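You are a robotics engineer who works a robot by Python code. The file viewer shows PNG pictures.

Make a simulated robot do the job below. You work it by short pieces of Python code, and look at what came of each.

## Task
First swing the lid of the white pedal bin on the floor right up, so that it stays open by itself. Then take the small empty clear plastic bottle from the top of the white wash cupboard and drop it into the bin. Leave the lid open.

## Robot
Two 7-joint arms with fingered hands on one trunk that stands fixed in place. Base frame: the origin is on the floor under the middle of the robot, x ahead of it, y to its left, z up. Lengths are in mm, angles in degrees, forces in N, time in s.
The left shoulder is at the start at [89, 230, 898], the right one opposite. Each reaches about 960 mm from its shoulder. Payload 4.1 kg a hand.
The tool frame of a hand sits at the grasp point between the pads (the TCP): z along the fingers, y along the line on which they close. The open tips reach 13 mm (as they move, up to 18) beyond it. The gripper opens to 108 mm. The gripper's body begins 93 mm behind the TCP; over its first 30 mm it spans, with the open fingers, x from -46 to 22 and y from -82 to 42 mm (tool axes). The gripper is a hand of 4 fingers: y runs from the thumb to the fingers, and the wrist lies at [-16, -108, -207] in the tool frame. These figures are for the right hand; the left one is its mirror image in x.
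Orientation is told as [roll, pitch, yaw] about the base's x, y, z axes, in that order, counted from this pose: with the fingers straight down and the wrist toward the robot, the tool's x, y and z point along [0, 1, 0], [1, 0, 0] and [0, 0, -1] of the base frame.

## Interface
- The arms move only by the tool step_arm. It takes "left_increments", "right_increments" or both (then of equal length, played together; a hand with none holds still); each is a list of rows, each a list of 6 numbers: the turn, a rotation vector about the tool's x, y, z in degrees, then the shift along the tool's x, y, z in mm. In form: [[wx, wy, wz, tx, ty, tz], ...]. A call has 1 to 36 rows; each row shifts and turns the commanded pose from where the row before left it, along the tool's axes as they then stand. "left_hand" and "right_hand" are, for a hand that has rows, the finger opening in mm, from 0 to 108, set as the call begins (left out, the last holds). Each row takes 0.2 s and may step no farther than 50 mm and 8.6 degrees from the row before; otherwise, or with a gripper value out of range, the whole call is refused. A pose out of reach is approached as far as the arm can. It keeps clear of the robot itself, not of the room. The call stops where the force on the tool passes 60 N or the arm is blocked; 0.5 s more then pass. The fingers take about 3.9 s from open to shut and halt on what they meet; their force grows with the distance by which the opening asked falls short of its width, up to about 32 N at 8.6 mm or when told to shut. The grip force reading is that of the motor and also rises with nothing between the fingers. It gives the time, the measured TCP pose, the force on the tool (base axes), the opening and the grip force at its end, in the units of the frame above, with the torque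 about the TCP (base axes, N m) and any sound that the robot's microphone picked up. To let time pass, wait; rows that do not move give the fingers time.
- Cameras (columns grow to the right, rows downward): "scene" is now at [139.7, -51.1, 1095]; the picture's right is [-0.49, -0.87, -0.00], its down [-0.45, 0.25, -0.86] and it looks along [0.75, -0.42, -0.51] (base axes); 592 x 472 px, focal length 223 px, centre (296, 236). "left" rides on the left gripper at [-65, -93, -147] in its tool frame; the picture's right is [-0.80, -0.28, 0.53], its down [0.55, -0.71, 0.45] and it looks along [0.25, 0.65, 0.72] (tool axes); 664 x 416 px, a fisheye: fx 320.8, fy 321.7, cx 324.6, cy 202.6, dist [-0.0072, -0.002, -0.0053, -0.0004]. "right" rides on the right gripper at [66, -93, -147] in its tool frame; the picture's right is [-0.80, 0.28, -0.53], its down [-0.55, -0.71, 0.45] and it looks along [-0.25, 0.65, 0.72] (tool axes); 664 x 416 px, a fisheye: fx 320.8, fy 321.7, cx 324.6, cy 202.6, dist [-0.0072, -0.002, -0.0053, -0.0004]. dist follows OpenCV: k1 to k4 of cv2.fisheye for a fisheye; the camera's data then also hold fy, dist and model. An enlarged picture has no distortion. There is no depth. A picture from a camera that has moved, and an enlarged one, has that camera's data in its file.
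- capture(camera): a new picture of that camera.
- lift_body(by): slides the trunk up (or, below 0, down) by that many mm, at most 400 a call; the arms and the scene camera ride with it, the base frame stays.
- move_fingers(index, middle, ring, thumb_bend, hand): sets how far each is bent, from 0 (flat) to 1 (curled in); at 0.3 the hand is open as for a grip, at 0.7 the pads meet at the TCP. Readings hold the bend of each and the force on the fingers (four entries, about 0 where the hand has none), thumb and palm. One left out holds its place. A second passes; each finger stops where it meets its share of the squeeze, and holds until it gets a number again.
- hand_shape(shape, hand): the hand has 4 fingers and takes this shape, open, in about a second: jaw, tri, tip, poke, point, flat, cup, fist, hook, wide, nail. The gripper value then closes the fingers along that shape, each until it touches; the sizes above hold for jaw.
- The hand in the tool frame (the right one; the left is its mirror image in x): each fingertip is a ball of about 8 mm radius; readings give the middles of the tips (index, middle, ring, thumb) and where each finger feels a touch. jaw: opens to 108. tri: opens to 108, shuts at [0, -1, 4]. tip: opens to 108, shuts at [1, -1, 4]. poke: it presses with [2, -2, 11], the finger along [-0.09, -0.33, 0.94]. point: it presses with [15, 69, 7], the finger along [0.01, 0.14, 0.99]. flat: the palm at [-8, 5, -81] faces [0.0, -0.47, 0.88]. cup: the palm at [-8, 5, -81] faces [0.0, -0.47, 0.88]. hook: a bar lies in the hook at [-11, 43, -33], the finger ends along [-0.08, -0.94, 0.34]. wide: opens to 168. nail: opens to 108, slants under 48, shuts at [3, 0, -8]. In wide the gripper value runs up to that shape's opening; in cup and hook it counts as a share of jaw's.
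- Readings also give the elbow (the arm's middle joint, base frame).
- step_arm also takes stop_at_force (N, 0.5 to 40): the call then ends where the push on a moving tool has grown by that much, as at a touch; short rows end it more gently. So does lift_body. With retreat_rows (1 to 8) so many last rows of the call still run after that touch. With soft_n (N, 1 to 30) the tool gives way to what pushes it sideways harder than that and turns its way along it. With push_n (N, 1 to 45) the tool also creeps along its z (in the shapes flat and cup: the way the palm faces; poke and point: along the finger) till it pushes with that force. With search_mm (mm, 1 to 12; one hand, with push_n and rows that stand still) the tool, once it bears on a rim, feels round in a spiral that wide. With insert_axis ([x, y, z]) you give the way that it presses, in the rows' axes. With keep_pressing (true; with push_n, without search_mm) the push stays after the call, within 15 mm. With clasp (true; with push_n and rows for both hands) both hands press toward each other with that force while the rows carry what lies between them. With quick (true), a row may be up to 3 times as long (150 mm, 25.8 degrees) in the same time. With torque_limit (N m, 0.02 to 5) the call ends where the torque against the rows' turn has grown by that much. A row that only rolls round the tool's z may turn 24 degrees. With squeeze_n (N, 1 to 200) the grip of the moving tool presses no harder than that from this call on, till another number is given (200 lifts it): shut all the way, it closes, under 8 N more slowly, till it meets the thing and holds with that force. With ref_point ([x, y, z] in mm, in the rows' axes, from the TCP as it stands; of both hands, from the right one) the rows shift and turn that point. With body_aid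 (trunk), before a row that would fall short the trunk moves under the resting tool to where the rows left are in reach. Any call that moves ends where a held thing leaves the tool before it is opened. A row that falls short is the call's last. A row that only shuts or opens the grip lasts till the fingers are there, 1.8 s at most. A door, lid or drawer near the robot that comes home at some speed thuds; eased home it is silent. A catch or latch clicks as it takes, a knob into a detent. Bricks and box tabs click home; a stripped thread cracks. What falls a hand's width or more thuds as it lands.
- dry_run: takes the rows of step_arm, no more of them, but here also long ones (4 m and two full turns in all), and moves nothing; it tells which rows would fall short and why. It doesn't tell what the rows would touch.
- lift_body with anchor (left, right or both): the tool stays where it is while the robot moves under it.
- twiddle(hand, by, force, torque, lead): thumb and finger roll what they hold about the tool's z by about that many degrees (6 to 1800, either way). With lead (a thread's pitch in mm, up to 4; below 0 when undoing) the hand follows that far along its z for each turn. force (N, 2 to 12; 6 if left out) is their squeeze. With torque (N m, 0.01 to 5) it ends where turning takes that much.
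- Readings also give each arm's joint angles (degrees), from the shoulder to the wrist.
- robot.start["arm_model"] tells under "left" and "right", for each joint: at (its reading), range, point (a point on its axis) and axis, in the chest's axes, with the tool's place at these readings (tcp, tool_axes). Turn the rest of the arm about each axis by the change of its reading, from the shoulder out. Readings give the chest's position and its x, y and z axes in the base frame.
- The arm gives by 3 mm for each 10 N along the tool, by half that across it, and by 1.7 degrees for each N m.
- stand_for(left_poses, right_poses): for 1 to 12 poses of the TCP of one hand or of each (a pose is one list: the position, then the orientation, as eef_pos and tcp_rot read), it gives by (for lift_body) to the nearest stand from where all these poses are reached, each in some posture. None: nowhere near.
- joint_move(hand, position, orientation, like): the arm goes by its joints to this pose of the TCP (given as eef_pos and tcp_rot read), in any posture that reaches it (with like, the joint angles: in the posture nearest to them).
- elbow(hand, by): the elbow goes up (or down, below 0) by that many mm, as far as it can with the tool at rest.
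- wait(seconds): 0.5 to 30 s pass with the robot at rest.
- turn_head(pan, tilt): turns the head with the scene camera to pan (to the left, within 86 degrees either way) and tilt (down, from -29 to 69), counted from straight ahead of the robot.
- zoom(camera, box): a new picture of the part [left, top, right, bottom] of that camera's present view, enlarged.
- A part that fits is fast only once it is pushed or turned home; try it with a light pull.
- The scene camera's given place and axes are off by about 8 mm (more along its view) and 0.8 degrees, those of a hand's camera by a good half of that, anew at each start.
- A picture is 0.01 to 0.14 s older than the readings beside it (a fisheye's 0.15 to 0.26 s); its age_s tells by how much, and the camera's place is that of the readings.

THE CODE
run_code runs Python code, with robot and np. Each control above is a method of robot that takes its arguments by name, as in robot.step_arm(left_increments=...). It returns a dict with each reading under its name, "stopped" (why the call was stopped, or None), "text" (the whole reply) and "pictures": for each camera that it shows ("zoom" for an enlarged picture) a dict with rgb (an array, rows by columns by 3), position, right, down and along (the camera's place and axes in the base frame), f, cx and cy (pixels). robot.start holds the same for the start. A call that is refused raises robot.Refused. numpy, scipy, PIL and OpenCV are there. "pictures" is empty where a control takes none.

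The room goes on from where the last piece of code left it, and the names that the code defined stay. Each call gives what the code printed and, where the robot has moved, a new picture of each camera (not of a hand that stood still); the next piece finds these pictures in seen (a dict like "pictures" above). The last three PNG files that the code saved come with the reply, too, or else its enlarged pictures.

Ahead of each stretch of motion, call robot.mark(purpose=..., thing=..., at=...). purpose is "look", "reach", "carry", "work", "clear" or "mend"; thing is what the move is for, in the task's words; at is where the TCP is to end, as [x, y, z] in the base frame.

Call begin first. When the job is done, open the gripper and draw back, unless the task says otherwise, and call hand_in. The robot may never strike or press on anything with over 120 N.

Request:
begin()

```text
The code runs in /workdir/runs/start0.
t: 0.0
left_eef_pos: [618.0, -23.6, 1154.3]
left_tcp_rot: [0.1, 0.1, 0.0]
left_contact_force: [0.8, 0.3, -0.2]
left_wrist_torque: [-0.02, -0.04, 0.03]
left_grip_width: 107.6
left_gripper_force: 0.2
left_shape: jaw
left_bend: [0.3, 0.3, 0.3, 0.3]
left_finger forces: [0.0, 0.1, 0.0, 0.1, 0.0, 0.0]
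left_fingertips: [[-8.9, 61.4, 4.0], [10.2, 61.0, 3.1], [28.0, 62.1, 0.4], [6.4, -61.5, 1.8]]
left_joint angles: [121.1, 27.8, -45.3, 67.3, 73.1, -115.4, 60.8]
left_elbow: [402.0, 211.2, 1120.0]
right_eef_pos: [372.5, -562.1, 1139.0]
right_tcp_rot: [0.0, 0.0, 0.0]
right_contact_force: [0.7, 0.7, 0.4]
right_wrist_torque: [-0.01, 0.0, -0.02]
right_grip_width: 108.1
right_gripper_force: 0.0
right_shape: jaw
right_bend: [0.3, 0.3, 0.3, 0.3]
right_finger forces: [0.1, 0.0, 0.0, 0.0, 0.1, 0.0]
right_fingertips: [[8.9, 60.9, 4.6], [-10.9, 62.5, 3.7], [-28.2, 61.3, 0.7], [-7.5, -61.3, 1.4]]
right_joint angles: [11.3, 115.8, 47.6, 84.8, 110.6, -109.8, 16.8]
right_elbow: [78.6, -573.2, 1055.1]
trunk travel left (down, up): [-373.0, 567.0]
chest position: [2.7, -3.2, 866.3]
chest axes: [[1.0, -0.0004, -0.003], [0.0004, 1.0, 0.0022], [0.003, -0.0022, 1.0]]
head pan, tilt: [-29.4, 30.8]
at 0 s; pictures: scene, right, left
```

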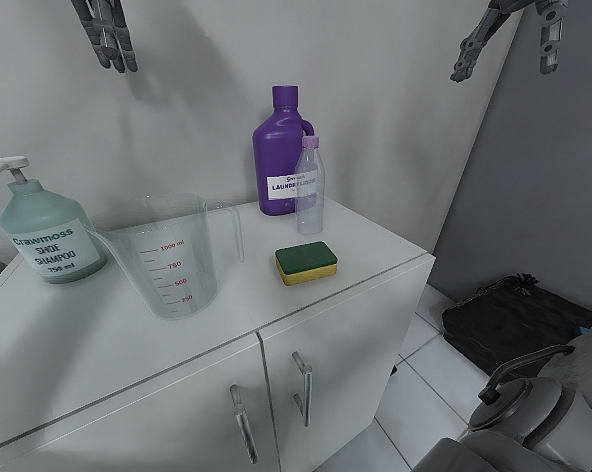

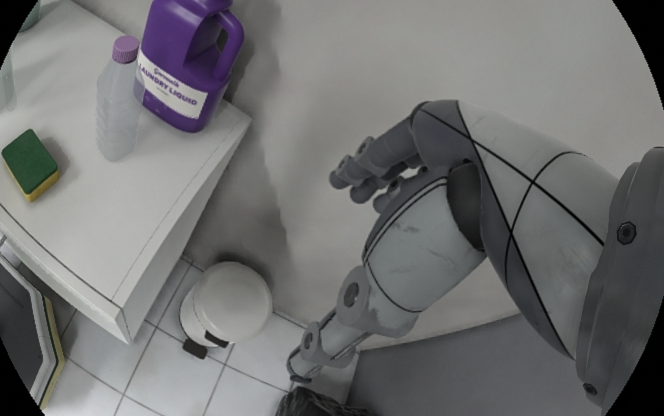

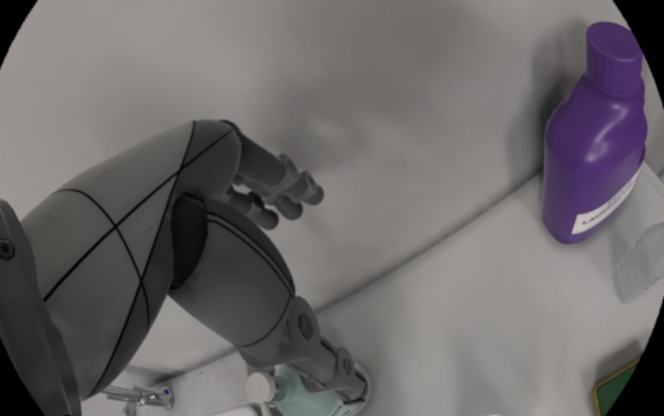

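```python
import json
S=robot.start
print(S.keys())
for k,v in S['pictures'].items():
    print(k,{a:(b if a!='rgb' else b.shape) for a,b in v.items()})
print(json.dumps(S['arm_model'],default=lambda x:np.array(x).tolist()))
z1=robot.zoom(camera='right',box=[150,240,310,380])
z2=robot.zoom(camera='right',box=[60,20,220,180])
z3=robot.zoom(camera='scene',box=[240,110,380,250])
for z in (z1,z2,z3):
    print({a:(b if a!='rgb' else b.shape) for a,b in z['pictures']['zoom'].items()})
```

```text
dict_keys(['stopped', 'text', 't', 'left_eef_pos', 'left_tcp_rot', 'left_contact_force', 'left_wrist_torque', 'left_grip_width', 'left_gripper_force', 'left_shape', 'left_bend', 'left_finger forces', 'left_fingertips', 'left_joint angles', 'left_elbow', 'right_eef_pos', 'right_tcp_rot', 'right_contact_force', 'right_wrist_torque', 'right_grip_width', 'right_gripper_force', 'right_shape', 'right_bend', 'right_finger forces', 'right_fingertips', 'right_joint angles', 'right_elbow', 'trunk travel left (down, up)', 'chest position', 'chest axes', 'head pan, tilt', 'pictures', 'arm_model'])
scene {'position': array([ 139.7,  -51.1, 1095. ]), 'right': array([-4.914e-01, -8.710e-01, -5.000e-04]), 'down': array([-0.4479,  0.2532, -0.8575]), 'along': array([ 0.7469, -0.4211, -0.5145]), 'f': 222.6, 'cx': 296.0, 'cy': 236.0, 'age_s': 0.017, 'rgb': (472, 592, 3)}
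right {'position': array([ 280.9, -498.3, 1286.9]), 'right': array([ 0.2831, -0.7998,  0.5293]), 'down': array([-0.7065, -0.5472, -0.4488]), 'along': array([ 0.6486, -0.2468, -0.72  ]), 'f': 320.8, 'cx': 324.6, 'cy': 202.6, 'fy': 321.7, 'dist': array([-0.0072, -0.002 , -0.0053, -0.0004]), 'model': 'fisheye', 'age_s': 0.225, 'rgb': (416, 664, 3)}
left {'position': array([ 525.8,  -90.9, 1302.9]), 'right': array([-0.2822, -0.7973, -0.5335]), 'down': array([-0.7061,  0.5491, -0.4472]), 'along': array([ 0.6495,  0.2505, -0.718 ]), 'f': 320.8, 'cx': 324.6, 'cy': 202.6, 'fy': 321.7, 'dist': array([-0.0072, -0.002 , -0.0053, -0.0004]), 'model': 'fisheye', 'age_s': 0.23, 'rgb': (416, 664, 3)}
{"left": {"at": [121.08, 27.81, -45.27, 67.34, 73.06, -115.38, 60.85], "range": [[-66.0, 170.0], [-23.0, 147.0], [-147.0, 147.0], [2.0, 144.0], [-164.0, 164.0], [-115.0, 115.0], [-172.0, 172.0]], "point": [[67.4, 167.6, 0.1], [85.9, 231.5, 31.5], [182.4, 234.7, 93.8], [399.7, 214.7, 252.6], [436.8, 142.9, 327.6], [502.4, -1.9, 499.0], [535.7, -2.0, 455.2]], "axis": [[0.0009, -0.956, -0.2934], [-0.5187, -0.2513, 0.8172], [-0.8402, -0.0273, -0.5416], [0.48, -0.5025, -0.7192], [-0.0908, 0.7869, -0.6104], [-0.6949, -0.4891, -0.5272], [-0.6057, 0.0027, 0.7957]], "slides": [false, false, false, false, false, false, false], "tcp": [611.7, -18.8, 292.6], "tool_axes": [[-0.0002, 1.0, -0.0035], [1.0, 0.0002, 0.0048], [0.0048, -0.0035, -1.0]]}, "right": {"at": [11.26, 115.76, 47.59, 84.78, 110.62, -109.81, 16.76], "range": [[-66.0, 170.0], [-23.0, 147.0], [-147.0, 147.0], [2.0, 144.0], [-164.0, 164.0], [-115.0, 115.0], [-172.0, 172.0]], "point": [[67.4, -163.7, 0.9], [71.6, -237.2, 1.4], [68.2, -340.6, 51.3], [76.3, -570.7, 192.1], [127.9, -571.1, 289.5], [257.7, -571.9, 483.9], [291.0, -572.1, 440.1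]], "axis": [[-0.0009, -0.9547, 0.2977], [-0.9802, -0.0581, -0.1894], [-0.0304, -0.9005, 0.4337], [-0.8557, 0.2477, 0.4543], [0.5116, 0.2739, 0.8144], [0.229, -0.957, 0.1781], [0.6058, -0.0031, -0.7956]], "slides": [false, false, false, false, false, false, false], "tcp": [366.9, -556.5, 277.4], "tool_axes": [[0.0004, 1.0, -0.0036], [1.0, -0.0004, 0.005], [0.005, -0.0036, -1.0]]}}
{'position': array([ 280.9, -498.3, 1286.9]), 'right': array([ 0.2831, -0.7998,  0.5293]), 'down': array([-0.7065, -0.5472, -0.4488]), 'along': array([ 0.6486, -0.2468, -0.72  ]), 'f': 1023.6, 'cx': 710.5, 'cy': -88.2, 'age_s': 0.225, 'rgb': (664, 664, 3)}
{'position': array([ 280.9, -498.3, 1286.9]), 'right': array([ 0.2831, -0.7998,  0.5293]), 'down': array([-0.7065, -0.5472, -0.4488]), 'along': array([ 0.6486, -0.2468, -0.72  ]), 'f': 667.7, 'cx': 890.2, 'cy': 662.5, 'age_s': 0.225, 'rgb': (664, 664, 3)}
{'position': array([ 139.7,  -51.1, 1095. ]), 'right': array([-4.914e-01, -8.710e-01, -5.000e-04]), 'down': array([-0.4479,  0.2532, -0.8575]), 'along': array([ 0.7469, -0.4211, -0.5145]), 'f': 750.5, 'cx': 248.8, 'cy': 424.8, 'age_s': 0.017, 'rgb': (472, 592, 3)}
at 0 s; pictures: 002_zoom.png, 003_zoom.png, 004_zoom.png
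```

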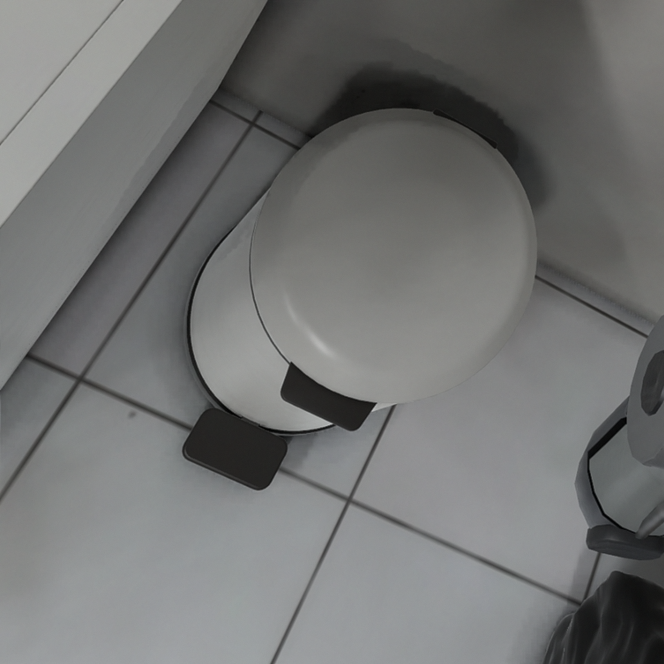

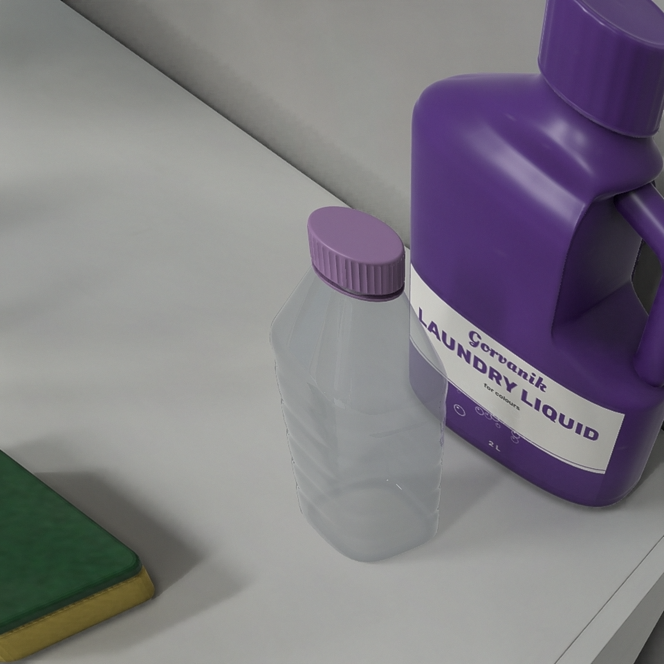

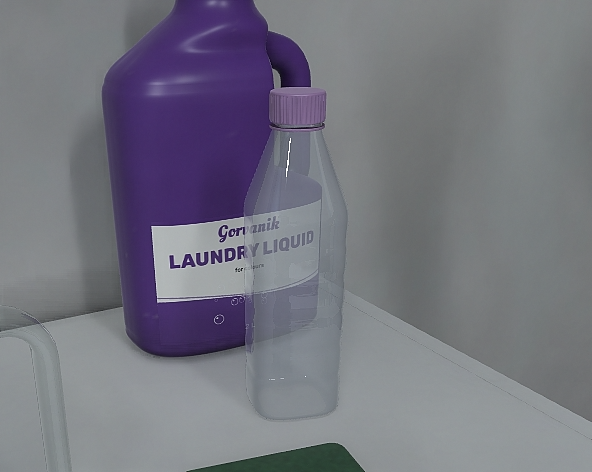

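```python
import cv2
from scipy.spatial.transform import Rotation as Rot
from PIL import Image, ImageDraw
np.set_printoptions(precision=1,suppress=True)
def ray(p,u,v):
    if p.get('model')=='fisheye':
        K=np.array([[p['f'],0,p['cx']],[0,p['fy'],p['cy']],[0,0,1.]])
        xy=cv2.fisheye.undistortPoints(np.array([[[u,v]]],float),K,np.array(p['dist'],float)).ravel()
    else:
        xy=np.array([(u-p['cx'])/p['f'],(v-p['cy'])/p.get('fy',p['f'])])
    d=xy[0]*np.array(p['right'])+xy[1]*np.array(p['down'])+np.array(p['along'])
    return np.array(p['position'],float),d/np.linalg.norm(d)
def onz(p,u,v,z):
    o,d=ray(p,u,v); return o+d*(z-o[2])/d[2]
def onax(p,u,v,ax,val):
    o,d=ray(p,u,v); return o+d*(val-o[ax])/d[ax]
def tri(*rs):
    A=np.zeros((3,3));b=np.zeros(3)
    for o,d in rs:
        M=np.eye(3)-np.outer(d,d);A+=M;b+=M@o
    x=np.linalg.solve(A,b)
    return x,[round(float(np.linalg.norm(np.cross(x-o,d))),1) for o,d in rs]
def proj(p,X):
    X=np.atleast_2d(np.array(X,float))-np.array(p['position'])
    c=np.stack([X@np.array(p['right']),X@np.array(p['down']),X@np.array(p['along'])],1)
    if p.get('model')=='fisheye':
        r=np.hypot(c[:,0],c[:,1]);th=np.arctan2(r,c[:,2]);k=p['dist']
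        td=th*(1+k[0]*th**2+k[1]*th**4+k[2]*th**6+k[3]*th**8)
        return np.stack([p['cx']+p['f']*td*c[:,0]/r,p['cy']+p['fy']*td*c[:,1]/r],1)
    return np.stack([p['cx']+p['f']*c[:,0]/c[:,2],p['cy']+p['f']*c[:,1]/c[:,2]],1)
P0=S['pictures'];Z1=z1['pictures']['zoom'];Z2=z2['pictures']['zoom'];Z3=z3['pictures']['zoom']
print('cap top',tri(ray(Z2,356,233),ray(Z3,297.5,91)))
print('corner front top',tri(ray(P0['scene'],435,257),ray(P0['right'],122,308)))
print('corner back top',tri(ray(P0['scene'],324,195),ray(P0['right'],252,118),))
print('purple cap',tri(ray(P0['scene'],285,87),ray(P0['left'],614,42)))
print('pedal corners', [onz(Z1,*q,20) for q in [(207,408),(181,455),(265,492),(290,443)]])
print('scene pedal',onz(P0['scene'],394,370,20))
print('wall floor',onz(Z1,215,92,0),onz(Z1,545,265,0),onz(Z1,650,318,0))
print('base ring',[onz(Z1,*q,0) for q in [(186,320),(200,275),(195,370),(215,402),(290,436),(325,430)]])
print('cupboard floor',onz(Z1,215,95,0),onz(Z1,5,385,0))
print('corner room',onz(P0['right'],357,351,0))
z4=robot.zoom(camera='scene',box=[350,320,450,420])
z5=robot.zoom(camera='right',box=[180,310,250,370])
```

```text
cap top (array([ 522.2, -293.8, 1044.5]), [6.0, 6.0])
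corner front top (array([ 320.6, -450.6,  841.6]), [11.2, 11.2])
corner back top (array([ 706.7, -455.7,  857.4]), [26.3, 26.3])
purple cap (array([ 652.5, -313.2, 1123.4]), [0.1, 0.1])
pedal corners [array([ 457.4, -623.8,   20. ]), array([ 411.7, -625.3,   20. ]), array([ 412.3, -717.9,   20. ]), array([ 460.2, -717.2,   20. ])]
scene pedal [ 411.8 -731.1   20. ]
wall floor [ 753.1 -444.6    0. ] [ 762.  -908.7    0. ] [  767.6 -1075.3     0. ]
base ring [array([ 524.8, -559. ,    0. ]), array([ 569.9, -545.7,   -0. ]), array([ 486.6, -594.7,    0. ]), array([ 468. , -629.8,    0. ]), array([ 468.9, -717.1,    0. ]), array([ 487.8, -748.2,    0. ])]
cupboard floor [ 750.  -446.6    0. ] [ 407.2 -447.     0. ]
corner room [  754.7 -1380.9     0. ]
at 0 s; pictures: 005_zoom.png, 006_zoom.png
```

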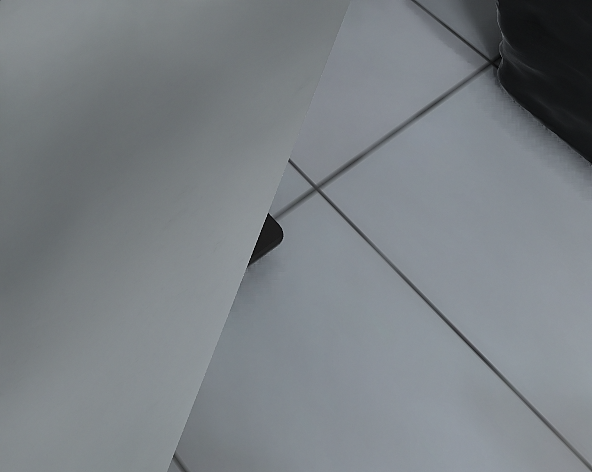

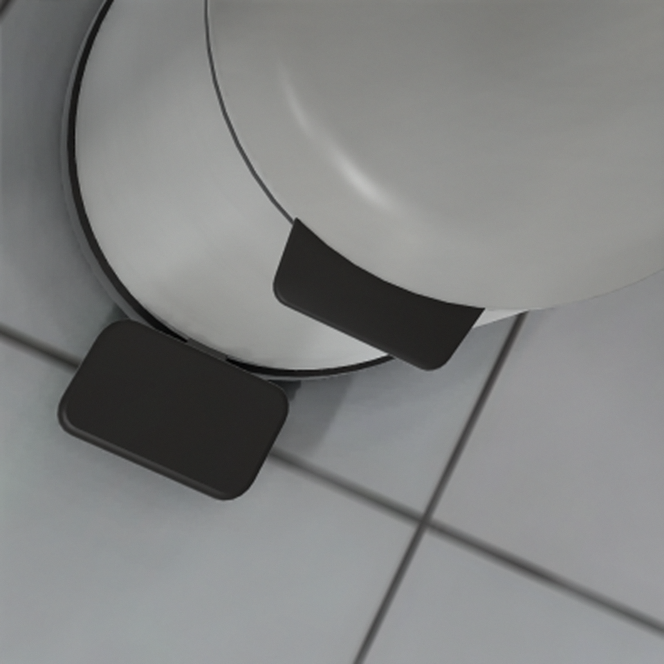

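```python
Z5=z5['pictures']['zoom']
def fitc(P):
    P=np.array(P)[:,:2]
    A=np.c_[2*P,np.ones(len(P))];s=np.linalg.lstsq(A,(P**2).sum(1),rcond=None)[0]
    r=np.sqrt(s[2]+s[0]**2+s[1]**2);return s[:2],r,np.linalg.norm(P-s[:2],axis=1)-r
base=[(Z1,186,320),(Z1,200,272),(Z1,214,248),(Z1,195,372),(Z1,215,403),(Z1,290,437),(Z1,325,431),(Z5,62,150),(Z5,97,0),(Z5,85,265),(Z5,300,381),(Z5,370,370)]
print(fitc([onz(*q,5) for q in base]))
lid=[(251,260),(258,215),(275,178),(300,148),(350,117),(400,108),(520,185),(537,250),(525,310),(490,362),(440,395),(395,404),(262,320),(280,352)]
for h in (220,250,280,300,320,350):
    print(h,fitc([onz(Z1,*q,h) for q in lid]))
    print('  tab',[onz(Z5,*q,h) for q in [(297,218),(270,298),(440,376),(484,308)]], 'hinge',onz(Z1,435,111,h),onz(Z1,497,148,h))
```

```text
(array([ 586.7, -668.7]), np.float64(127.76030544474304), array([-1.2, -1.9, -0.8, -1.7, -1.4,  1. ,  0.2,  0.4,  3.1,  2.9, -0.3,
       -0.4]))
220 (array([ 626.9, -692.3]), np.float64(144.97578206681513), array([-0.5, -0.3, -0.1, -0. ,  0.2,  0.7, -1.1,  0.6,  0.1, -0.1,  0.3,
       -0.3,  0.1,  0.6]))
  tab [array([ 490. , -648.3,  220. ]), array([ 459.6, -654.5,  220. ]), array([ 460.6, -732.7,  220. ]), array([ 490.4, -736.9,  220. ])] hinge [ 769.4 -653.3  220. ] [ 768.1 -733.9  220. ]
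250 (array([ 617.1, -686.8]), np.float64(140.89922994196178), array([-0.5, -0.3, -0.1, -0. ,  0.2,  0.6, -1.1,  0.6,  0.1, -0.1,  0.3,
       -0.3,  0.1,  0.6]))
  tab [array([ 484.1, -644. ,  250. ]), array([ 454.6, -650.1,  250. ]), array([ 455.5, -726.1,  250. ]), array([ 484.5, -730.2,  250. ])] hinge [ 755.7 -649.   250. ] [ 754.4 -727.3  250. ]
280 (array([ 607.4, -681.4]), np.float64(136.8226778171166), array([-0.5, -0.3, -0.1, -0. ,  0.2,  0.6, -1. ,  0.6,  0.1, -0.1,  0.3,
       -0.3,  0.1,  0.6]))
  tab [array([ 478.2, -639.8,  280. ]), array([ 449.6, -645.7,  280. ]), array([ 450.5, -719.5,  280. ]), array([ 478.6, -723.5,  280. ])] hinge [ 742.  -644.6  280. ] [ 740.7 -720.7  280. ]
300 (array([ 600.9, -677.7]), np.float64(134.104976400546), array([-0.5, -0.3, -0.1, -0. ,  0.2,  0.6, -1. ,  0.5,  0.1, -0.1,  0.2,
       -0.3,  0.1,  0.5]))
  tab [array([ 474.3, -637. ,  300. ]), array([ 446.2, -642.8,  300. ]), array([ 447.1, -715.2,  300. ]), array([ 474.7, -719. ,  300. ])] hinge [ 732.8 -641.7  300. ] [ 731.6 -716.2  300. ]
320 (array([ 594.4, -674.1]), np.float64(131.38727498397552), array([-0.5, -0.3, -0.1, -0. ,  0.2,  0.6, -1. ,  0.5,  0.1, -0.1,  0.2,
       -0.3,  0.1,  0.5]))
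  tab [array([ 470.4, -634.2,  320. ]), array([ 442.9, -639.8,  320. ]), array([ 443.7, -710.8,  320. ]), array([ 470.7, -714.6,  320. ])] hinge [ 723.6 -638.8  320. ] [ 722.5 -711.8  320. ]
350 (array([ 584.7, -668.6]), np.float64(127.3107228591219), array([-0.5, -0.3, -0. , -0. ,  0.2,  0.6, -1. ,  0.5,  0.1, -0.1,  0.2,
       -0.3,  0.1,  0.5]))
  tab [array([ 464.5, -630. ,  350. ]), array([ 437.9, -635.4,  350. ]), array([ 438.7, -704.2,  350. ]), array([ 464.8, -707.9,  350. ])] hinge [ 709.9 -634.4  350. ] [ 708.8 -705.2  350. ]
at 0 s; pictures: none, as the robot has not moved
```

```python
robot.mark(purpose="look",thing="white pedal bin",at=[372.5,-562.1,1139.0])
r=robot.turn_head(pan=-72,tilt=38)
print(r['text'])
c1=robot.capture(camera='scene')['pictures']['scene']
print({a:b for a,b in c1.items() if a!='rgb'})
uv=proj(c1,[445,-669,345])[0];print(uv)
z6=robot.zoom(camera='scene',box=[int(uv[0]-50),int(uv[1]-40),int(uv[0]+50),int(uv[1]+40)])['pictures']['zoom']
```

```text
t: 1.5
left_eef_pos: [617.9, -23.5, 1154.6]
left_tcp_rot: [0.1, 0.1, 0.0]
left_contact_force: [-0.4, 0.7, 0.1]
left_wrist_torque: [0.0, 0.0, -0.01]
left_grip_width: 107.6
left_gripper_force: 0.1
left_shape: jaw
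left_bend: [0.3, 0.3, 0.3, 0.3]
left_finger forces: [0.1, 0.0, 0.1, 0.1, 0.0, 0.1]
left_fingertips: [[-8.9, 61.4, 4.0], [10.2, 61.0, 3.1], [28.0, 62.1, 0.4], [6.4, -61.5, 1.8]]
left_joint angles: [121.2, 27.7, -45.3, 67.1, 73.1, -115.4, 60.7]
left_elbow: [402.0, 211.2, 1120.0]
right_eef_pos: [374.4, -561.9, 1137.2]
right_tcp_rot: [0.0, 0.0, -0.1]
right_contact_force: [-0.1, 0.5, 0.1]
right_wrist_torque: [0.02, 0.02, -0.01]
right_grip_width: 108.1
right_gripper_force: 0.1
right_shape: jaw
right_bend: [0.3, 0.3, 0.3, 0.3]
right_finger forces: [0.0, 0.1, 0.0, 0.1, 0.0, 0.1]
right_fingertips: [[8.9, 60.9, 4.6], [-10.9, 62.5, 3.7], [-28.2, 61.3, 0.7], [-7.5, -61.3, 1.4]]
right_joint angles: [11.2, 115.8, 47.5, 84.7, 110.7, -109.7, 16.8]
right_elbow: [80.6, -575.8, 1059.4]
trunk travel left (down, up): [-373.0, 567.0]
chest position: [2.7, -3.3, 866.3]
chest axes: [[1.0, 0.0, -0.003], [0.0, 1.0, 0.0023], [0.003, -0.0023, 1.0]]
head pan, tilt: [-72.0, 38.0]
{'position': array([  82.4,  -92.4, 1082.8]), 'right': array([-1. , -0.3,  0. ]), 'down': array([-0.2,  0.6, -0.8]), 'along': array([ 0.2, -0.7, -0.6]), 'f': 222.6, 'cx': 296.0, 'cy': 236.0, 'age_s': 0.019}
[257.5 275.1]
at 2 s; pictures: scene, 009_zoom.png
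```

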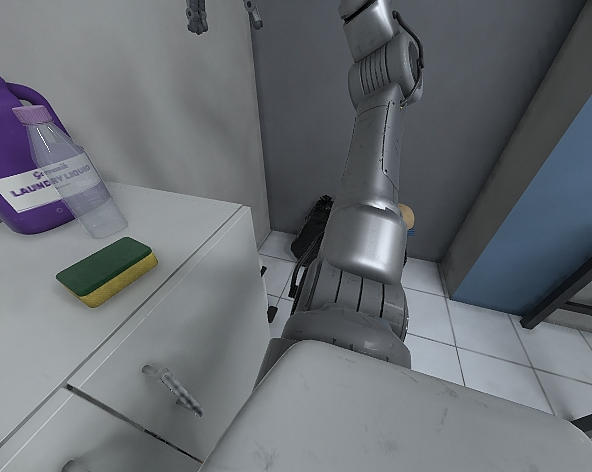

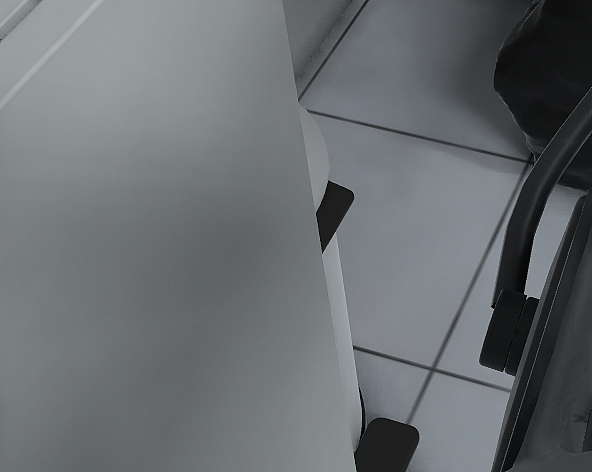

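```python
print('tab corner',tri(ray(z6,357,193),ray(Z5,440,376)))
print('tab root',tri(ray(z6,329,180),ray(Z5,484,308)))
print('tile cross',tri(ray(z6,433,369),ray(Z5,424,524)),onz(z6,433,369,0),onz(Z5,424,524,0),onz(z4['pictures']['zoom'],316,187,0))
print('pedal corner',tri(ray(z6,424,427),ray(Z5,235,505)))
print('corner',tri(ray(c1,250,207),ray(P0['scene'],435,257),ray(P0['right'],122,308)))
print('cap',tri(ray(c1,30,108),ray(Z2,356,233),ray(Z3,297.5,91)))
print('bag',[onz(P0['scene'],*q,0) for q in [(443,335),(490,378)]],onz(P0['right'],280,400,0),onz(c1,292,250,0),onz(c1,302,266,0))
print('robot base',[onz(P0['right'],*q,200) for q in [(55,300),(62,365),(42,400)]])
za=robot.zoom(camera='right',box=[80,270,170,360])['pictures']['zoom']
zb=robot.zoom(camera='scene',box=[200,170,300,250])['pictures']['zoom']
zc=robot.zoom(camera='left',box=[564,150,664,320])['pictures']['zoom']
```

```text
tab corner (array([ 426.5, -707. ,  358.7]), [11.7, 11.7])
tab root (array([ 451.3, -710.2,  361.7]), [12.2, 12.2])
tile cross (array([ 423.1, -809.3,   11.4]), [14.4, 14.4]) [ 413.2 -822.4    0. ] [ 437.8 -806.5    0. ] [ 426.2 -829.     0. ]
pedal corner (array([ 393.3, -714.5,   62.3]), [14.9, 14.9])
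corner (array([ 315.7, -453.7,  837.8]), [12.2, 5.5, 17.3])
cap (array([ 520.8, -296.8, 1040.8]), [9.7, 10.9, 1.3])
bag [array([  412.4, -1130.8,     0. ]), array([  173.6, -1101.5,     0. ])] [  394.1 -1078.9     0. ] [  481.3 -1235.9     0. ] [  365.7 -1104.4     0. ]
robot base [array([ 286.5, -166.3,  200. ]), array([ 121.7, -289. ,  200. ]), array([ -30.7, -275.7,  200. ])]
at 2 s; pictures: 011_zoom.png, 012_zoom.png, 013_zoom.png
```

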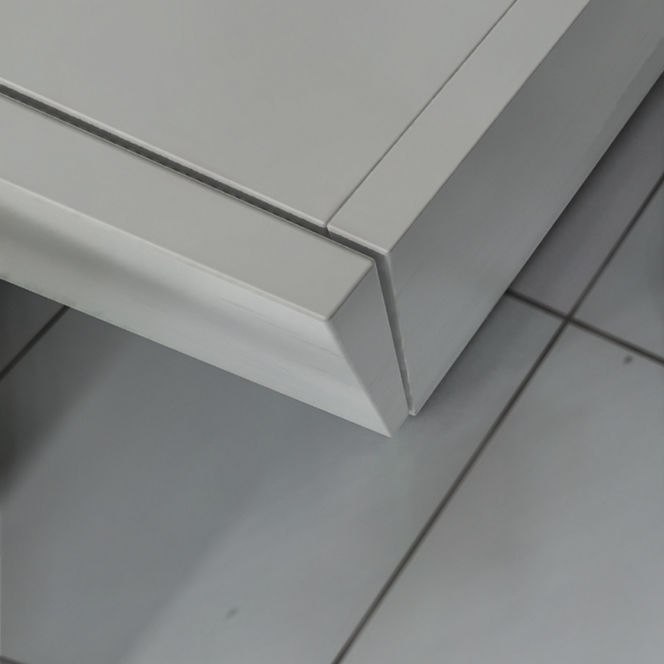

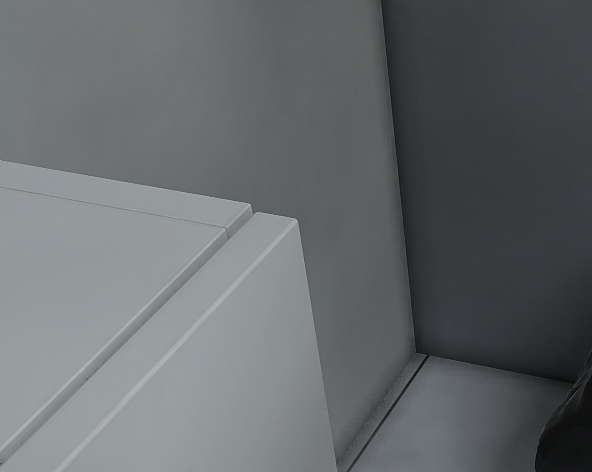

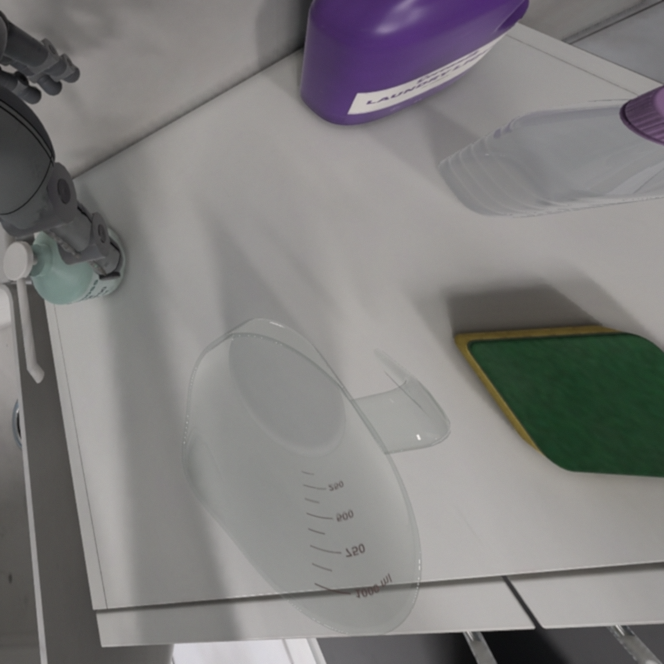

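```python
R0=np.array([[0,1,0],[1,0,0],[0,0,-1.]]).T
def Rof(rpy): return Rot.from_euler('xyz',rpy,degrees=True).as_matrix()@R0
def rpyof(R): return Rot.from_matrix(R@R0.T).as_euler('xyz',degrees=True)
def rows_from(p,R,poses):
    out=[]
    for q,Q in poses:
        w=Rot.from_matrix(R.T@Q).as_rotvec(degrees=True); t=R.T@(np.array(q)-p)
        out.append([*map(float,w),*map(float,t)]); p,R=np.array(q,float),Q
    return out
AM=S['arm_model']['right']
def fk(q,chest=None):
    cp=np.array(S['chest position']) if chest is None else np.array(chest); CA=np.array(S['chest axes']).T
    R=np.eye(3);t=np.zeros(3);pts=[]
    for i in range(7):
        a=np.array(AM['axis'][i]);a/=np.linalg.norm(a);p=np.array(AM['point'][i])
        pts.append(R@p+t)
        Ri=Rot.from_rotvec(a*np.radians(q[i]-AM['at'][i])).as_matrix()
        t=R@(p-Ri@p)+t;R=R@Ri
    return CA@(R@np.array(AM['tcp'])+t)+cp, CA@R@np.array(AM['tool_axes']).T, np.array([CA@x+cp for x in pts])
print(fk(r['right_joint angles']))
p=np.array(r['right_eef_pos']);R=Rof(r['right_tcp_rot'])
TIP=np.array([-10,114,-21.])
for pitch in (-20,-28):
    Q=Rof([0,pitch,0]); print(Q@np.array([0,.88,.47]),Q@TIP)
Q=Rof([0,-22,0])
poses=[(np.array([380,-670,345])-Q@TIP,Q),(np.array([448,-670,325])-Q@TIP,Q),(np.array([530,-670,525])-Q@TIP,Q),(np.array([730,-670,600])-Q@TIP,Q)]
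d=robot.dry_run(right_increments=rows_from(p,R,poses));print(d)
```

```text
(array([ 370.8, -560.5, 1141.1]), array([[ 0.,  1.,  0.],
       [ 1., -0.,  0.],
       [ 0.,  0., -1.]]), array([[  70. , -166.9,  866.6],
       [  74.2, -240.4,  867. ],
       [  70.9, -343.9,  916.7],
       [  79.4, -574.2, 1057.1],
       [ 131.5, -575. , 1154.3],
       [ 262.3, -576.6, 1347.9],
       [ 295.5, -576.7, 1304. ]]))
[ 1.   0.  -0.1] [ 99.9 -10.   58.7]
[ 1.  0. -0.] [ 90.8 -10.   72.1]
{'stopped': None, 'text': 'every row is in reach\nright fingertips at the last pose, as now bent (base frame): [[689.0, -649.0, 559.0], [689.0, -668.0, 560.0], [688.0, -686.0, 564.0], [575.0, -665.0, 516.0]]', 'every row is in reach': '', 'right fingertips at the last pose, as now bent (base frame)': [[689.0, -649.0, 559.0], [689.0, -668.0, 560.0], [688.0, -686.0, 564.0], [575.0, -665.0, 516.0]], 'pictures': {}}
at 2 s; pictures: scene
```

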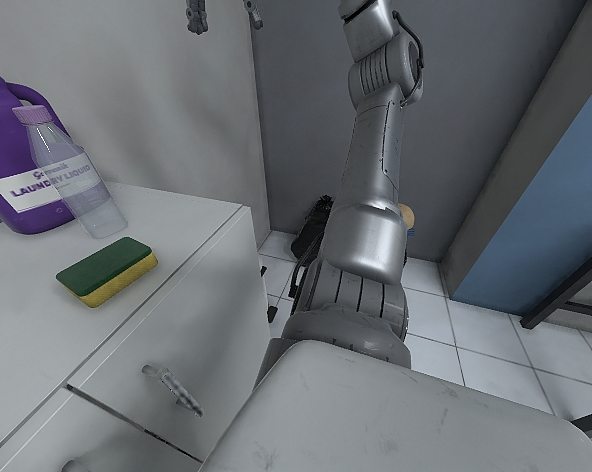

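```python
LIM=np.array(AM['range'])
def ik(q0,P,Q,it=60):
    q=np.array(q0,float)
    for _ in range(it):
        p,R,_p=fk(q)
        e=np.r_[P-p,Rot.from_matrix(Q@R.T).as_rotvec()*300]
        if np.linalg.norm(e)<0.3:break
        J=np.zeros((6,7))
        for i in range(7):
            dq=q.copy();dq[i]+=0.1;p2,R2,_=fk(dq)
            J[:,i]=np.r_[p2-p,Rot.from_matrix(R2@R.T).as_rotvec()*300]/0.1
        s=J.T@np.linalg.solve(J@J.T+0.05*np.eye(6),e)
        s*=min(1,10/np.abs(s).max());q=np.clip(q+s,LIM[:,0],LIM[:,1])
    return q,np.linalg.norm(e)
CUP=(np.array([315,-460,0]),np.array([760,200,855]))
def dbox(x,b=CUP): return np.linalg.norm(np.maximum(0,np.maximum(b[0]-x,x-b[1])))
def clear(q):
    p,R,pts=fk(q)
    seg=lambda a,b:min(dbox(a+(b-a)*s) for s in np.linspace(0,1,15))
    return round(seg(pts[1],pts[3])),round(seg(pts[3],pts[5])),round(dbox(p+R@np.array([66,-93,-147])))
def lerp(a,b,n=None,step=45,deg=7):
    (p,R),(q,Q)=a,b
    w=Rot.from_matrix(R.T@Q).as_rotvec()
    if n is None:n=int(max(1,np.ceil(np.linalg.norm(q-p)/step),np.ceil(np.degrees(np.linalg.norm(w))/deg)))
    return [(p+(q-p)*s,R@Rot.from_rotvec(w*s).as_matrix()) for s in np.arange(1,n+1)/n]
def sim(q,path,every=2):
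    for i,(P,Q) in enumerate(path):
        q,e=ik(q,P,Q)
        if i%every==0 or i==len(path)-1: print(i,P,q.round(),round(e,1),'elb',fk(q)[2][3].round(),clear(q))
    return q
path=[];a=(p,R)
for b in poses: path+=lerp(a,b);a=b
q=sim(r['right_joint angles'],path)
```

```text
0 [ 369.8 -566.8 1094.5] [  15.  106.   49.   95.  105. -113.   21.] 0.1 elb [  92. -601.  999.] (239, 301, 389)
2 [ 360.6 -576.6 1009. ] [   6.   90.   61.  110.   99. -115.   24.] 0.3 elb [  97. -623.  899.] (231, 268, 305)
4 [ 351.3 -586.4  923.6] [   1.   76.   65.  121.   93. -115.   21.] 0.1 elb [  88. -619.  804.] (235, 242, 226)
6 [ 342.1 -596.2  838.2] [  -3.   62.   66.  129.   85. -113.   14.] 0.0 elb [  70. -593.  714.] (245, 222, 160)
8 [ 332.9 -606.   752.7] [  -7.   49.   65.  133.   77. -109.    4.] 0.0 elb [  45. -547.  636.] (248, 213, 130)
10 [ 323.7 -615.9  667.3] [ -10.   36.   63.  133.   69. -102.   -9.] 0.0 elb [  19. -488.  577.] (249, 222, 144)
12 [ 314.4 -625.7  581.9] [-12.  25.  62. 128.  64. -94. -23.] 0.0 elb [  -0. -428.  538.] (250, 234, 161)
14 [ 305.2 -635.5  496.4] [-14.  18.  61. 121.  63. -86. -36.] 0.0 elb [ -10. -381.  518.] (250, 244, 178)
16 [ 296.  -645.3  411. ] [-14.  13.  61. 109.  64. -79. -51.] 0.0 elb [ -12. -354.  508.] (251, 254, 195)
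18 [ 286.8 -655.1  325.5] [-13.  13.  61.  95.  69. -72. -66.] 0.0 elb [  -5. -349.  505.] (250, 263, 211)
20 [ 316.2 -660.   272.8] [ -8.  14.  60.  82.  70. -67. -74.] 0.0 elb [  26. -361.  504.] (249, 239, 194)
22 [ 366.6 -660.   302.8] [ -5.  15.  58.  86.  65. -67. -67.] 0.0 elb [  52. -365.  504.] (247, 203, 161)
24 [ 399.4 -660.   382.8] [ -3.  16.  56.  97.  59. -72. -54.] 0.0 elb [  64. -373.  506.] (247, 182, 146)
26 [ 432.2 -660.   462.8] [ -0.  20.  55. 104.  55. -77. -43.] 0.0 elb [  87. -394.  515.] (228, 162, 136)
28 [ 512.2 -660.   492.8] [  8.  23.  49.  99.  49. -76. -38.] 0.0 elb [ 149. -412.  531.] (166, 108, 134)
30 [ 592.2 -660.   522.8] [ 18.  27.  44.  91.  44. -74. -35.] 0.0 elb [ 211. -426.  559.] (104, 59, 134)
31 [ 632.2 -660.   537.8] [ 23.  29.  42.  85.  41. -72. -35.] 0.0 elb [ 243. -431.  578.] (72, 36, 134)
at 2 s; pictures: none, as the robot has not moved
```

```python
def jac(q):
    p,R,_=fk(q);J=np.zeros((6,7))
    for i in range(7):
        dq=np.array(q,float);dq[i]+=0.1;p2,R2,_=fk(dq)
        J[:,i]=np.r_[p2-p,Rot.from_matrix(R2@R.T).as_rotvec()*300]/0.1
    return J
def swivel(q,P,Q,n=10,st=10):
    out=[q]
    for k in range(n):
        v=np.linalg.svd(jac(q))[2][-1]
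        if fk(q+v)[2][3][2]<fk(q)[2][3][2]: v=-v
        q,e=ik(q+v*st,P,Q);out.append(q)
    return out
def tp(tip,rpy):
    Q=Rof(rpy);return (np.array(tip,float)-Q@TIP,Q)
A0=tp([385,-670,470],[0,-18,8]);A1=tp([400,-672,328],[0,-22,10]);A2=tp([448,-670,325],[0,-22,10]);A3=tp([530,-670,525],[0,-22,14]);A4=tp([735,-672,600],[0,-22,18])
q=np.array(r['right_joint angles'])
for P,Q in lerp((p,R),A0): q,e=ik(q,P,Q)
sw=swivel(q,*A0,n=10)
for k,qq in enumerate(sw): print(k,qq.round(),fk(qq)[2][3].round(),clear(qq))
for k in (3,5,7):
    print('---',k)
    sim(sw[k],lerp(A0,A1)+lerp(A1,A2)+lerp(A2,A3)+lerp(A3,A4),every=4)
q0=np.array(r['right_joint angles'])
for s in np.linspace(0,1,11):
    qq=q0+(sw[5]-q0)*s;pp,RR,pts=fk(qq);print(round(s,1),pp.round(),rpyof(RR).round(),(pp+RR@TIP).round(),pts[3].round(),clear(qq))
```

```text
0 [-12.  20.  64. 101.  71. -86. -59.] [  -2. -397.  523.] (250, 273, 242)
1 [-17.  22.  60. 101.  74. -81. -57.] [ -31. -408.  535.] (252, 287, 242)
2 [-21.  25.  55. 101.  78. -75. -56.] [ -57. -420.  550.] (253, 298, 242)
3 [-25.  28.  50. 101.  82. -69. -54.] [ -80. -434.  568.] (255, 306, 242)
4 [-29.  32.  46. 101.  86. -63. -54.] [-100. -449.  589.] (256, 312, 242)
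5 [-33.  35.  42. 101.  90. -56. -53.] [-116. -466.  613.] (257, 316, 242)
6 [-36.  40.  38. 100.  94. -50. -54.] [-128. -483.  638.] (258, 319, 242)
7 [-39.  44.  34. 100.  99. -45. -55.] [-136. -500.  664.] (259, 320, 242)
8 [-42.  48.  30. 100. 104. -39. -56.] [-139. -516.  690.] (260, 320, 242)
9 [-44.  53.  27.  99. 110. -34. -59.] [-138. -532.  715.] (261, 320, 242)
10 [-46.  56.  25.  99. 116. -30. -62.] [-134. -545.  737.] (261, 320, 242)
--- 3
0 [ 287.5 -675.5  377.6] [-23.  27.  49.  95.  83. -67. -61.] 0.0 elb [ -66. -430.  559.] (254, 302, 242)
4 [ 325.9 -678.1  264.3] [-12.  28.  47.  68.  87. -64. -83.] 0.0 elb [  10. -439.  543.] (250, 263, 226)
8 [ 399.6 -681.2  382.8] [-11.  32.  43.  85.  81. -66. -62.] 0.0 elb [  20. -464.  558.] (249, 236, 199)
12 [ 515.1 -687.5  492.8] [  1.  43.  37.  83.  78. -69. -49.] 0.0 elb [ 104. -514.  598.] (216, 186, 202)
15 [ 638.9 -692.7  537.8] [ 22.  49.  27.  62.  75. -69. -53.] 0.1 elb [ 225. -528.  661.] (111, 111, 214)
--- 5
0 [ 287.5 -675.5  377.6] [-30.  34.  40.  94.  91. -56. -60.] 0.0 elb [-100. -461.  598.] (256, 314, 242)
4 [ 325.9 -678.1  264.3] [-16.  33.  38.  68.  96. -57. -84.] 0.0 elb [ -11. -460.  562.] (251, 277, 226)
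8 [ 399.6 -681.2  382.8] [-16.  39.  34.  85.  90. -56. -61.] 0.0 elb [ -10. -494.  589.] (252, 255, 199)
12 [ 515.1 -687.5  492.8] [ -4.  50.  28.  83.  87. -59. -48.] 0.0 elb [  74. -544.  631.] (243, 212, 202)
15 [ 638.9 -692.7  537.8] [ 19.  55.  17.  63.  85. -62. -51.] 0.1 elb [ 205. -550.  679.] (136, 139, 214)
--- 7
0 [ 287.5 -675.5  377.6] [-35.  42.  32.  94. 100. -46. -62.] 0.0 elb [-118. -493.  641.] (258, 319, 242)
4 [ 325.9 -678.1  264.3] [-18.  37.  30.  67. 105. -52. -85.] 0.0 elb [ -23. -480.  580.] (252, 286, 226)
8 [ 399.6 -681.2  382.8] [-20.  46.  26.  84. 100. -47. -62.] 0.0 elb [ -26. -523.  623.] (253, 267, 199)
12 [ 515.1 -687.5  492.8] [ -8.  58.  20.  83.  97. -49. -48.] 0.0 elb [  57. -570.  670.] (248, 230, 202)
15 [ 638.9 -692.7  537.8] [ 18.  60.   8.  63.  95. -56. -51.] 0.1 elb [ 192. -567.  702.] (152, 158, 213)
0.0 [ 371. -560. 1141.] [ 0. -0. -0.] [ 485. -571. 1162.] [  79. -574. 1057.] (241, 331, 436)
0.1 [ 407. -597. 1074.] [ 2. -1.  5.] [ 521. -598. 1096.] [  91. -597. 1008.] (242, 304, 378)
0.2 [ 433. -628. 1001.] [ 5. -2.  9.] [ 546. -622. 1025.] [  94. -614.  955.] (239, 283, 322)
0.3 [ 448. -654.  923.] [ 6. -4. 12.] [ 561. -642.  951.] [  88. -623.  900.] (237, 268, 271)
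0.4 [ 453. -674.  843.] [ 7. -7. 14.] [ 564. -659.  875.] [  75. -624.  845.] (243, 261, 234)
0.5 [ 448. -688.  762.] [ 8. -9. 15.] [ 557. -672.  800.] [  54. -617.  792.] (249, 264, 218)
0.6 [ 432. -696.  683.] [  8. -12.  15.] [ 539. -681.  725.] [  26. -602.  744.] (251, 274, 223)
0.7 [ 406. -698.  607.] [  7. -14.  14.] [ 512. -685.  654.] [  -6. -579.  700.] (253, 284, 226)
0.8 [ 372. -695.  536.] [  5. -16.  12.] [ 477. -685.  587.] [ -42. -548.  663.] (254, 294, 228)
0.9 [ 331. -687.  472.] [  3. -17.  10.] [ 434. -680.  525.] [ -79. -510.  634.] (256, 304, 231)
1.0 [ 283. -674.  415.] [ -0. -18.   8.] [ 385. -670.  470.] [-116. -466.  613.] (257, 316, 242)
at 2 s; pictures: none, as the robot has not moved
```

```python
def show(r):
    print('stopped',r['stopped'],'t',r['t'])
    for k in ['right_eef_pos','right_tcp_rot','right_contact_force','right_wrist_torque','right_grip_width','right_gripper_force','right_bend','right_finger forces','right_fingertips','right_joint angles','right_elbow','chest position','left_eef_pos']:
        print(' ',k,r.get(k))
    known=set(S.keys())
    for k in r:
        if k not in known: print('  *',k,r[k])
    print('  clear',clear(r['right_joint angles']))
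    print('  tips base',(np.array(r['right_eef_pos'])+np.array(r['right_fingertips'])@Rof(r['right_tcp_rot']).T).tolist().__repr__() if False else np.array(r['right_eef_pos'])+np.array(r['right_fingertips'])@Rof(r['right_tcp_rot']).T)
robot.mark(purpose="reach",thing="lid of the white pedal bin",at=[float(x) for x in A2[0].round()])
r=robot.hand_shape(shape='flat',hand='right')
print(r['right_fingertips'])
r=robot.joint_move(hand='right',position=A0[0].tolist(),orientation=[0,-18,8],like=sw[6].tolist())
show(r)
```

```text
[[12.6, 98.8, -21.3], [-10.4, 109.0, -15.9], [-34.6, 104.0, -23.6], [12.8, 49.0, -25.5]]
stopped None t 6.1
  right_eef_pos [282.9, -674.5, 414.8]
  right_tcp_rot [0.1, -18.0, 8.0]
  right_contact_force [-0.3, 0.4, 0.5]
  right_wrist_torque [0.0, -0.01, 0.03]
  right_grip_width 0.0
  right_gripper_force 0.1
  right_bend [0.02, 0.0, 0.0, 0.71]
  right_finger forces [0.0, 0.0, 0.0, 0.1, 0.0, 0.0]
  right_fingertips [[12.7, 99.5, -21.9], [-11.7, 114.4, -21.0], [-34.9, 105.5, -25.2], [13.8, 53.6, -31.3]]
  right_joint angles [-36.2, 39.2, 38.3, 100.7, 93.8, -51.2, -53.8]
  right_elbow [-128.7, -482.2, 633.3]
  chest position [1.6, -1.5, 865.6]
  left_eef_pos [617.8, -23.5, 1154.6]
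  clear (258, 320, 243)
  tips base [[ 368.1 -649.7  466.4]
 [ 385.9 -671.9  470.1]
 [ 379.4 -696.2  471.3]
 [ 321.9 -655.1  461.2]]
at 6 s; pictures: scene, right
```

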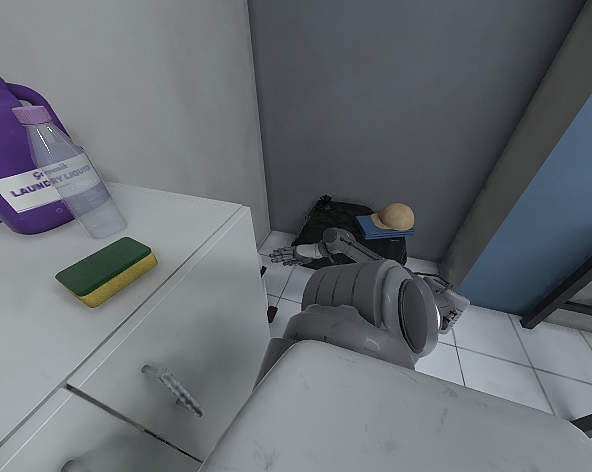

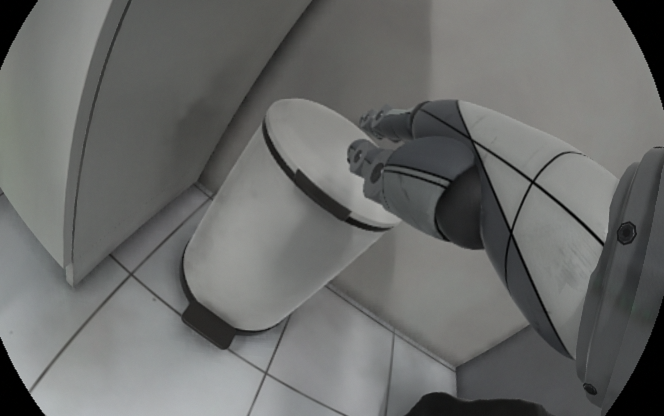

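```python
H1=seen['right']
zt=robot.zoom(camera='right',box=[275,150,375,240])['pictures']['zoom']
zu=robot.zoom(camera='right',box=[160,80,440,380])['pictures']['zoom']
zv=robot.zoom(camera='right',box=[250,85,410,245])['pictures']['zoom']
tips=np.array(r['right_eef_pos'])+np.array(r['right_fingertips'])@Rof(r['right_tcp_rot']).T
print(proj(zv,tips))
```

```text
[[470.  224.1]
 [577.  258.9]
 [673.7 344. ]
 [442.7 350.9]]
at 6 s; pictures: 019_zoom.png, 020_zoom.png, 021_zoom.png
```

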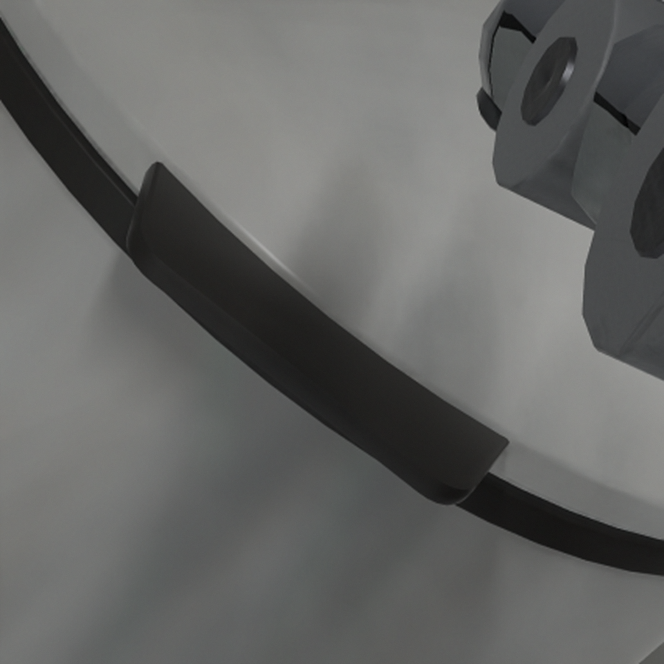

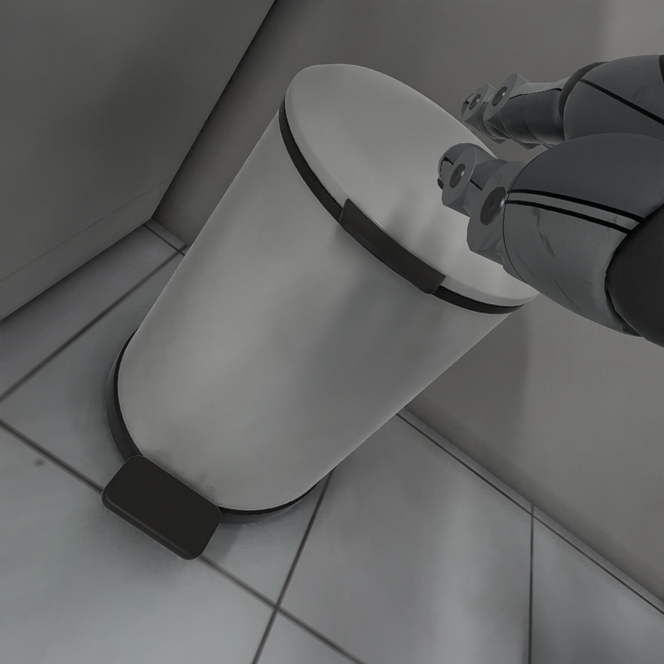

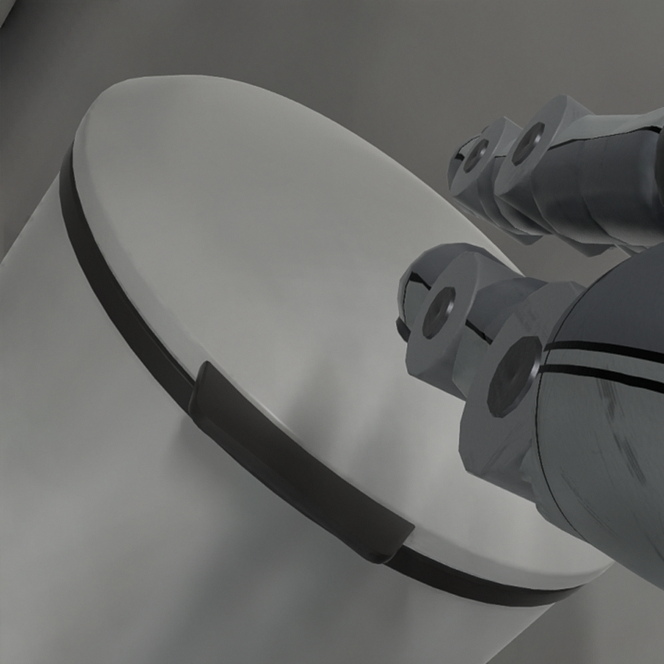

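```python
print('root L',tri(ray(Z5,297,218),ray(zt,158,162)))
print('root R',tri(ray(Z5,484,308),ray(zt,509,442)))
print('crossA',tri(ray(Z5,424,524),ray(zu,277,608)))
print('spot',tri(ray(za,628,359),ray(zu,39,462)))
print('crossW',tri(ray(Z1,253,123),ray(zu,181,251)))
zs=robot.zoom(camera='scene',box=[245,225,335,297])['pictures']['zoom']
print(proj(zs,tips))
zw=robot.zoom(camera='right',box=[40,210,180,330])['pictures']['zoom']
zx=robot.zoom(camera='right',box=[360,300,500,416])['pictures']['zoom']
```

```text
root L (array([ 462.2, -627.9,  361.4]), [0.5, 0.5])
root R (array([ 462.6, -705.5,  361.5]), [0.2, 0.2])
crossA (array([ 437.9, -807.8,   -1.7]), [0.9, 0.9])
spot (array([ 425.8, -564.5,    2.4]), [2.2, 2.2])
crossW (array([ 740.9, -500.8,    4.2]), [0.2, 0.2])
[[164.1 243.4]
 [151.2 207.9]
 [176.5 182.8]
 [240.6 260.7]]
at 6 s; pictures: 022_zoom.png, 023_zoom.png, 024_zoom.png
```

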